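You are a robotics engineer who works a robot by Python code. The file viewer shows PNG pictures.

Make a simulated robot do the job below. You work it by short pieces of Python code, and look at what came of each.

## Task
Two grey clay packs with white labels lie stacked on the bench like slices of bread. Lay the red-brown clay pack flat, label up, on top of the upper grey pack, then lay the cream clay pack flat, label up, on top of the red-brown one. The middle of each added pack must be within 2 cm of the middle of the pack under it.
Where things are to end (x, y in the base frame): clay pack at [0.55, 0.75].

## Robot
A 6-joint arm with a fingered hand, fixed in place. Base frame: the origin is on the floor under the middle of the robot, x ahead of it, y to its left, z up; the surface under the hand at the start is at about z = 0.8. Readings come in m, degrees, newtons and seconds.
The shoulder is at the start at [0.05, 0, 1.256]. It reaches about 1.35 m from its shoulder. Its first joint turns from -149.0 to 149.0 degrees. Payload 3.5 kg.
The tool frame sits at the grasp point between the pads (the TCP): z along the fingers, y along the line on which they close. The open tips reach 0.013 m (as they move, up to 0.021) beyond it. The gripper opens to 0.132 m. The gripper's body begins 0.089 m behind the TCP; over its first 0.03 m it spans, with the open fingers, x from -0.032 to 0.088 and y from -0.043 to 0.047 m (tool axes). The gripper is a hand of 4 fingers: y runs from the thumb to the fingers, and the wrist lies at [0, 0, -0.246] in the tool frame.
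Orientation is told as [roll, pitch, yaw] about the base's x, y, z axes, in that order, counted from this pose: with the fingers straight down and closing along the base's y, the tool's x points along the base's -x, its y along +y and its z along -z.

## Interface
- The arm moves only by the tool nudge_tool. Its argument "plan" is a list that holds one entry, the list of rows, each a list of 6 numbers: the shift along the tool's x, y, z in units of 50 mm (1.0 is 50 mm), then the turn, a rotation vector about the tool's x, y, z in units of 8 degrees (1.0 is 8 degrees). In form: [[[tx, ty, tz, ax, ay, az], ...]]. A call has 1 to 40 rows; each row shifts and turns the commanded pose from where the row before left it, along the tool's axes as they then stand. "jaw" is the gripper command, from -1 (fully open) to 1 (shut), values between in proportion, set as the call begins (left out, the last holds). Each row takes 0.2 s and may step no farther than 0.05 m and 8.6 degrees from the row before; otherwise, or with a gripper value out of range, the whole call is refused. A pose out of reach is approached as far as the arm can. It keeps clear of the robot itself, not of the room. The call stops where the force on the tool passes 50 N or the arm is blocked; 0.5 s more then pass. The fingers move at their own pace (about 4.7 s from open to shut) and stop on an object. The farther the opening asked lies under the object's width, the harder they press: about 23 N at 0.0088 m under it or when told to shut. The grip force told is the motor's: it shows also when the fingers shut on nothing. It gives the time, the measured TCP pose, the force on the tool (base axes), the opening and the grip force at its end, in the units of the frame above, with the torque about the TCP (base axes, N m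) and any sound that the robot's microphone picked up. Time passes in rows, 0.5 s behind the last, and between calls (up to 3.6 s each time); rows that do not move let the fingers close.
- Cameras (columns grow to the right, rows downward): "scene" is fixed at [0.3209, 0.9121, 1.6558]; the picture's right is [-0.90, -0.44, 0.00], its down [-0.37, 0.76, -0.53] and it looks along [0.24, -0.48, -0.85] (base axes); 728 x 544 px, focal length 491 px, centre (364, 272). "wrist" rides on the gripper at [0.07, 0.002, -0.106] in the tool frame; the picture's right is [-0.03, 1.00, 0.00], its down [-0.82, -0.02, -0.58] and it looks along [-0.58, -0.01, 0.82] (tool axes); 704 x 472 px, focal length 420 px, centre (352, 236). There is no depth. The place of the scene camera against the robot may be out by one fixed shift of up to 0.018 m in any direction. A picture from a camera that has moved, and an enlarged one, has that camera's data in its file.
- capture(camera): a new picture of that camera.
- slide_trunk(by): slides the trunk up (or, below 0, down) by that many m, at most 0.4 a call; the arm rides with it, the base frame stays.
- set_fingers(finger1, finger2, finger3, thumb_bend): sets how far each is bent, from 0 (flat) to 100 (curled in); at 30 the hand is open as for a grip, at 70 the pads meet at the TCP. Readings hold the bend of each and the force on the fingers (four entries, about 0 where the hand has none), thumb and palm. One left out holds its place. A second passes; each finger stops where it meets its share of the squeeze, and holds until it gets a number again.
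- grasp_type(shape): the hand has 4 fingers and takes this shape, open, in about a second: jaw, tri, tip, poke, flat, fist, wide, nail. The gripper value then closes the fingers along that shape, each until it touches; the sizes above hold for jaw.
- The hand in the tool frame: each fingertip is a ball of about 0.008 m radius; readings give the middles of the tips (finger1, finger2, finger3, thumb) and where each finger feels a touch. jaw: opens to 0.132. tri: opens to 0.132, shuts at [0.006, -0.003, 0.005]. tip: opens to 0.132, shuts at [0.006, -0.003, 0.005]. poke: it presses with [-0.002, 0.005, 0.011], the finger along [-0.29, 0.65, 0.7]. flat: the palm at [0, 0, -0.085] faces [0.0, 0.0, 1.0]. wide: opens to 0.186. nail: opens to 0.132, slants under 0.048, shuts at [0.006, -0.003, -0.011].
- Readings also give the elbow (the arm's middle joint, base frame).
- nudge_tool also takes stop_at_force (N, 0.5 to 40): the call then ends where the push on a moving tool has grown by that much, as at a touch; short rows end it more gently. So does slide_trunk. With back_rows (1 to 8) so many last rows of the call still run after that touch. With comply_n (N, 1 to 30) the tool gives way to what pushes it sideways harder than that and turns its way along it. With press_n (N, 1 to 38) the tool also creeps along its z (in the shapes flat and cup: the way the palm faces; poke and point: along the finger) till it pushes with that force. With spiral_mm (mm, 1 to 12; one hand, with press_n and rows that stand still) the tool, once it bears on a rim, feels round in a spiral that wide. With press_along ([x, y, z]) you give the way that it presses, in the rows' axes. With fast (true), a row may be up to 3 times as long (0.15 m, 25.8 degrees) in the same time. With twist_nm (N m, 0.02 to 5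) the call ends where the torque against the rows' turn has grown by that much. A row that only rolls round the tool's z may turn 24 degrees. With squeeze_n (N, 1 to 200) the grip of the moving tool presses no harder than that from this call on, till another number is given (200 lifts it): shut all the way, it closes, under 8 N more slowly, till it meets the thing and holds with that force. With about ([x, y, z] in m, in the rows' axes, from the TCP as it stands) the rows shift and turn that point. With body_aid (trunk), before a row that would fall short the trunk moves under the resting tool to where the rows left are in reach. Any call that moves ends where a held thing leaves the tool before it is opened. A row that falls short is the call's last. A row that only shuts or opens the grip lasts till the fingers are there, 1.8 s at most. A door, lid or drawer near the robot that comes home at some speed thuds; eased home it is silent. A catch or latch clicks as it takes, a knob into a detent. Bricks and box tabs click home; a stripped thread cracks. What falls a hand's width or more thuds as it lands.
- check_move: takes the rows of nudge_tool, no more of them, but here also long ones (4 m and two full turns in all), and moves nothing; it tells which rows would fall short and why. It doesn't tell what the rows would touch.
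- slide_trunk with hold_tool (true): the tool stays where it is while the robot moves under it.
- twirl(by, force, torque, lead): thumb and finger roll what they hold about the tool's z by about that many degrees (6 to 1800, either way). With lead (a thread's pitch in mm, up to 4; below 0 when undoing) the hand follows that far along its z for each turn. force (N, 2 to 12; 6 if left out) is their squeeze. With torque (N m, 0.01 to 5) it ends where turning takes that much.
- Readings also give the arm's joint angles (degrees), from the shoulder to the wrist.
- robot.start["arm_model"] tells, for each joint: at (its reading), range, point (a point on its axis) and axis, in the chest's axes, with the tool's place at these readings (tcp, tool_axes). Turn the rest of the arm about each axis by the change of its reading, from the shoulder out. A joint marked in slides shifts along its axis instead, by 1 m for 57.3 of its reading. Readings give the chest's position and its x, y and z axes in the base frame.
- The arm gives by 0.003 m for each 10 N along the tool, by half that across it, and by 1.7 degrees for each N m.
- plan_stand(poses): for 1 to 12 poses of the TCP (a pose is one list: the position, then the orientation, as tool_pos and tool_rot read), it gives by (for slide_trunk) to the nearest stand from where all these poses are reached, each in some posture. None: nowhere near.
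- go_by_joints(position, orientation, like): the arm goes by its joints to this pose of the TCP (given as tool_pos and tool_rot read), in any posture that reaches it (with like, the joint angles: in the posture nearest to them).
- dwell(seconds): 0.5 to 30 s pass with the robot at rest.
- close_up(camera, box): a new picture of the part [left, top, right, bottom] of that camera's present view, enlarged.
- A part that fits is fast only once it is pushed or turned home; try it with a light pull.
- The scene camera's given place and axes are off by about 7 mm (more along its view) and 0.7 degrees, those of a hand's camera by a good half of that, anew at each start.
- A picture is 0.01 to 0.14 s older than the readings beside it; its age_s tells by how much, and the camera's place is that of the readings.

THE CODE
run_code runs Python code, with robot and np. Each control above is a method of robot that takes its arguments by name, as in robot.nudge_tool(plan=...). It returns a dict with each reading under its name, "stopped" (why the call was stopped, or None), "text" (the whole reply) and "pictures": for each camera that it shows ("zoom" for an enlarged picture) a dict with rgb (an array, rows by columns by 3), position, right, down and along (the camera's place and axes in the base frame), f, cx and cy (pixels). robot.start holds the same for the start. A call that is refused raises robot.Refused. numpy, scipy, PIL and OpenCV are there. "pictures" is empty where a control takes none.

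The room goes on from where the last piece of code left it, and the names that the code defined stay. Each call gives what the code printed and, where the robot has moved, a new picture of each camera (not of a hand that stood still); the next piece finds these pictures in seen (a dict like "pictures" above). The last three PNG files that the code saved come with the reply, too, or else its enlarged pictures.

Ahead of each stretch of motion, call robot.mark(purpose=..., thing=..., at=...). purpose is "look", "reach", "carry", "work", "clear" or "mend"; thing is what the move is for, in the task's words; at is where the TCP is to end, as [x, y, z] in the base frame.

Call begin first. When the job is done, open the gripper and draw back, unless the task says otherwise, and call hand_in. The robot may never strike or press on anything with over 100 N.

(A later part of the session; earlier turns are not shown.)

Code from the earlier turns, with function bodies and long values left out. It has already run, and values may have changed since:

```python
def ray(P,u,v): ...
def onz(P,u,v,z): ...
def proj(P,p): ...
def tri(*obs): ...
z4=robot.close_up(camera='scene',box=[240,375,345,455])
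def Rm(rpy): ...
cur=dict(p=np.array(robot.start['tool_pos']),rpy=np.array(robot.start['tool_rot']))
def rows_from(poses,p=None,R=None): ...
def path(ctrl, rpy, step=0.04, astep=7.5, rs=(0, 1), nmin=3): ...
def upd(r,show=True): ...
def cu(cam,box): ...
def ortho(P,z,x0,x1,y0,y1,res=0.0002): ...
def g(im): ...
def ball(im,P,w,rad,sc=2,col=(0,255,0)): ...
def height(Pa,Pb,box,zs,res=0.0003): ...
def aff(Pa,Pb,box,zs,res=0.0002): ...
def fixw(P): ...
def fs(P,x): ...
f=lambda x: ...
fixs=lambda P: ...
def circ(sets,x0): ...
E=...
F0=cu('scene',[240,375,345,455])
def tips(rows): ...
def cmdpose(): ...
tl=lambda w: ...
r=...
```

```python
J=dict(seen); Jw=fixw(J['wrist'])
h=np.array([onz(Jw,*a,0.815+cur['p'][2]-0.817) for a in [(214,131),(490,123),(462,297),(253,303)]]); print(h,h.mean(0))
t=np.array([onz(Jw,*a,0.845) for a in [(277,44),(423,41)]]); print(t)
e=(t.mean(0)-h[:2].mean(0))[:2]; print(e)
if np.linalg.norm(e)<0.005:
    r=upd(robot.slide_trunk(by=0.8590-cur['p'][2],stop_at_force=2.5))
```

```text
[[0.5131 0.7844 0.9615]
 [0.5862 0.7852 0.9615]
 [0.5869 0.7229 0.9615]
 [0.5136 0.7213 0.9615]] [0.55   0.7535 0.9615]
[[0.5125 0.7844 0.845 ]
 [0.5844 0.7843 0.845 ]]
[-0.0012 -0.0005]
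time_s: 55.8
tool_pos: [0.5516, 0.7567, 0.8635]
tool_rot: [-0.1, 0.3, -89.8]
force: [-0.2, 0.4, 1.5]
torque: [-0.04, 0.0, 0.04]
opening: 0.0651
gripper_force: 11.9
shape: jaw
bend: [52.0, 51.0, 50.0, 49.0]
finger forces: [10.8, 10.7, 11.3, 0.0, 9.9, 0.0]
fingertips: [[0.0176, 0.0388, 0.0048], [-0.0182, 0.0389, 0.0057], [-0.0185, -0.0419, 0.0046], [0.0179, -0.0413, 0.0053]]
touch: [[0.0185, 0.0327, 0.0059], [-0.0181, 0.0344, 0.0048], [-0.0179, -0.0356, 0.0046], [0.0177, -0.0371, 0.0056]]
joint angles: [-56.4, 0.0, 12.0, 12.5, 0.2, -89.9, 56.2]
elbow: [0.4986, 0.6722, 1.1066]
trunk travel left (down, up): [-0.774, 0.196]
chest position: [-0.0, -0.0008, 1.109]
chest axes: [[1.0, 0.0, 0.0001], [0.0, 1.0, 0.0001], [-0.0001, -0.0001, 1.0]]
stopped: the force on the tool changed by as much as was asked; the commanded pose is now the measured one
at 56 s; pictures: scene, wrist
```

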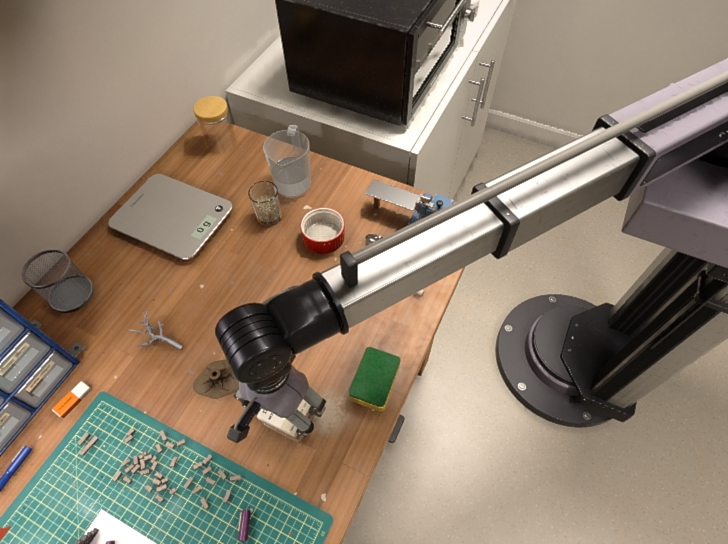

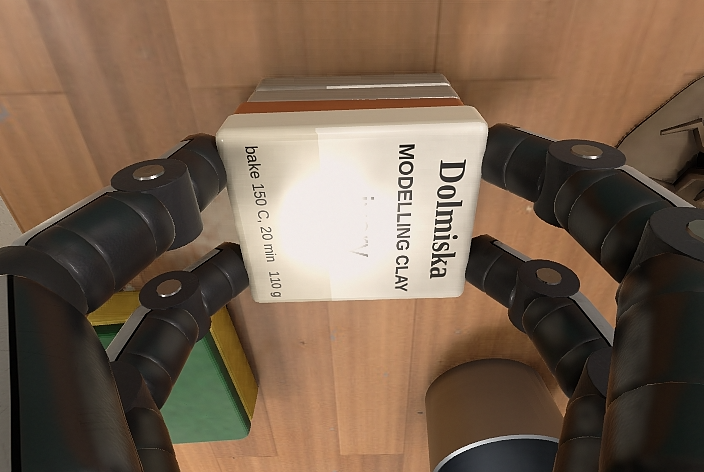

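```python
robot.mark(purpose='clear',thing='cream clay pack',at=[0.552,0.757,1.01])
r=upd(robot.nudge_tool(plan=[[[0,0,0,0,0,0]]],jaw=-1),False); print(cur['p'],r['opening'],r['finger forces'])
if r['opening']>0.085:
    r=upd(robot.slide_trunk(by=1.01-cur['p'][2]))
K0=cu('scene',[240,375,345,455]); K1=cu('wrist',[240,0,464,150]); K2=cu('scene',[170,80,370,230])
```

```text
[0.5516 0.7568 0.8634] 0.1324 [0.0, 0.0, 0.0, 0.1, 0.0, 0.0]
time_s: 59.7
tool_pos: [0.552, 0.7573, 1.0097]
tool_rot: [-0.2, 0.3, -89.8]
force: [-0.2, 0.1, -0.1]
torque: [-0.02, 0.0, -0.01]
opening: 0.1314
gripper_force: 0.0
shape: jaw
bend: [30.0, 30.0, 29.0, 30.0]
finger forces: [0.0, 0.0, 0.0, 0.0, 0.0, 0.1]
fingertips: [[0.0176, 0.0744, 0.0051], [-0.0179, 0.0742, 0.0052], [-0.0175, -0.0743, 0.0063], [0.0179, -0.0736, 0.0049]]
joint angles: [-56.4, 0.0, 12.0, 12.5, 0.3, -89.9, 56.2]
elbow: [0.4966, 0.6741, 1.257]
trunk travel left (down, up): [-0.921, 0.049]
chest position: [0.0009, -0.0006, 1.2556]
chest axes: [[1.0, 0.0, -0.0001], [0.0, 1.0, -0.0001], [0.0001, 0.0001, 1.0]]
at 60 s; pictures: scene, wrist, 081_zoom.png, 082_zoom.png, 083_zoom.png
```

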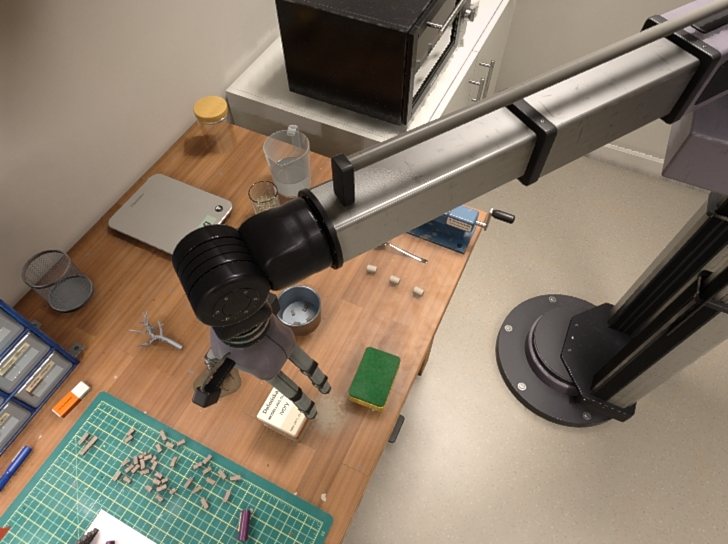

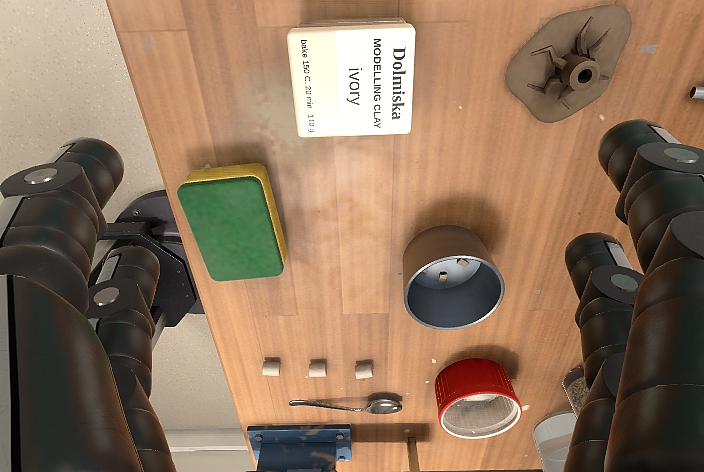

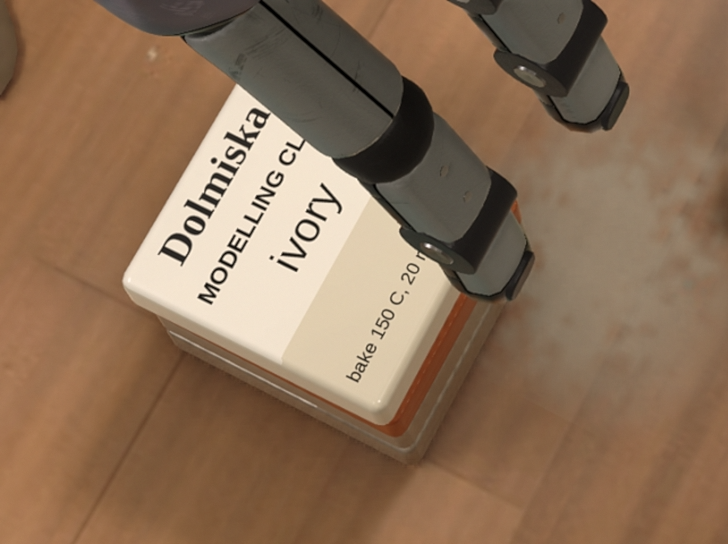

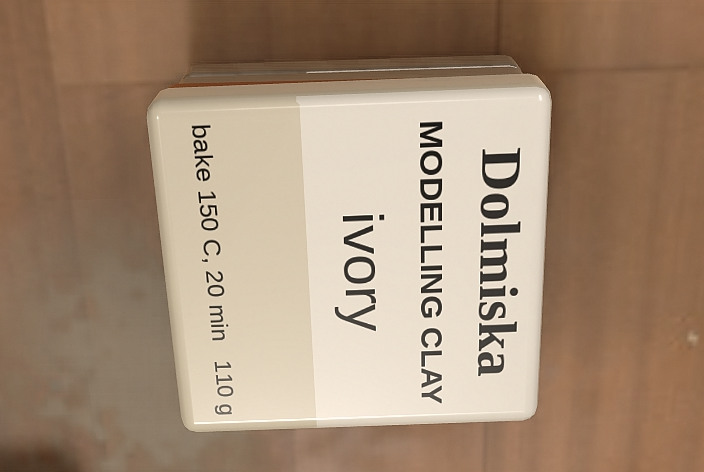

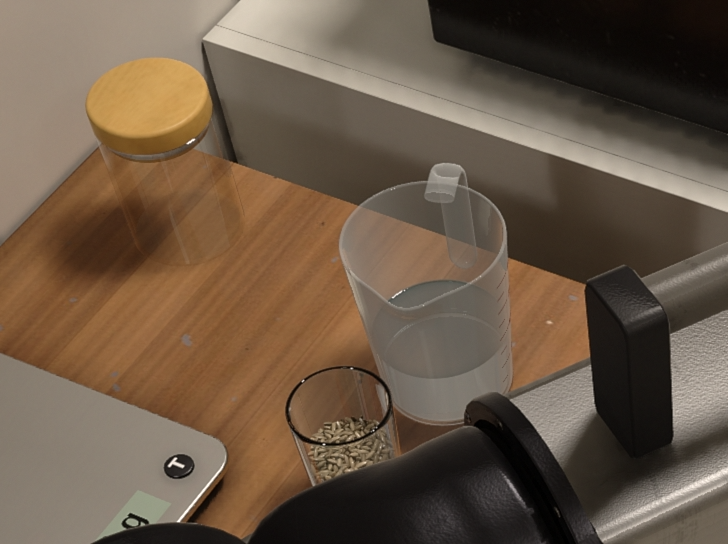

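```python
Z4=z4['pictures']['zoom']
for n,P,pts,z in [('grey',Z4,[(153,311),(404,441)],0.831),('terra',F0,[(142,297),(396,428)],0.846),('ivory',K0,[(121,281),(384,414)],0.862)]:
    print(n,np.mean([onz(fixs(P),*a,z) for a in pts],0))
print('ivory mid',np.mean([onz(fixw(K1),*a,0.862) for a in [(145,99),(553,88),(535,421),(185,433)]],0))
print('terra mid',np.mean([onz(fixw(E),*a,0.846) for a in [(290,30),(415,27),(408,161),(303,163)]],0))
```

```text
grey [0.5504 0.7843 0.831 ]
terra [0.5498 0.7849 0.846 ]
ivory [0.5503 0.7861 0.862 ]
ivory mid [0.5493 0.756  0.862 ]
terra mid [0.5517 0.7532 0.846 ]
at 60 s; pictures: none, as the robot has not moved
```

Request:
hand_in()

```text
Handed in.
```

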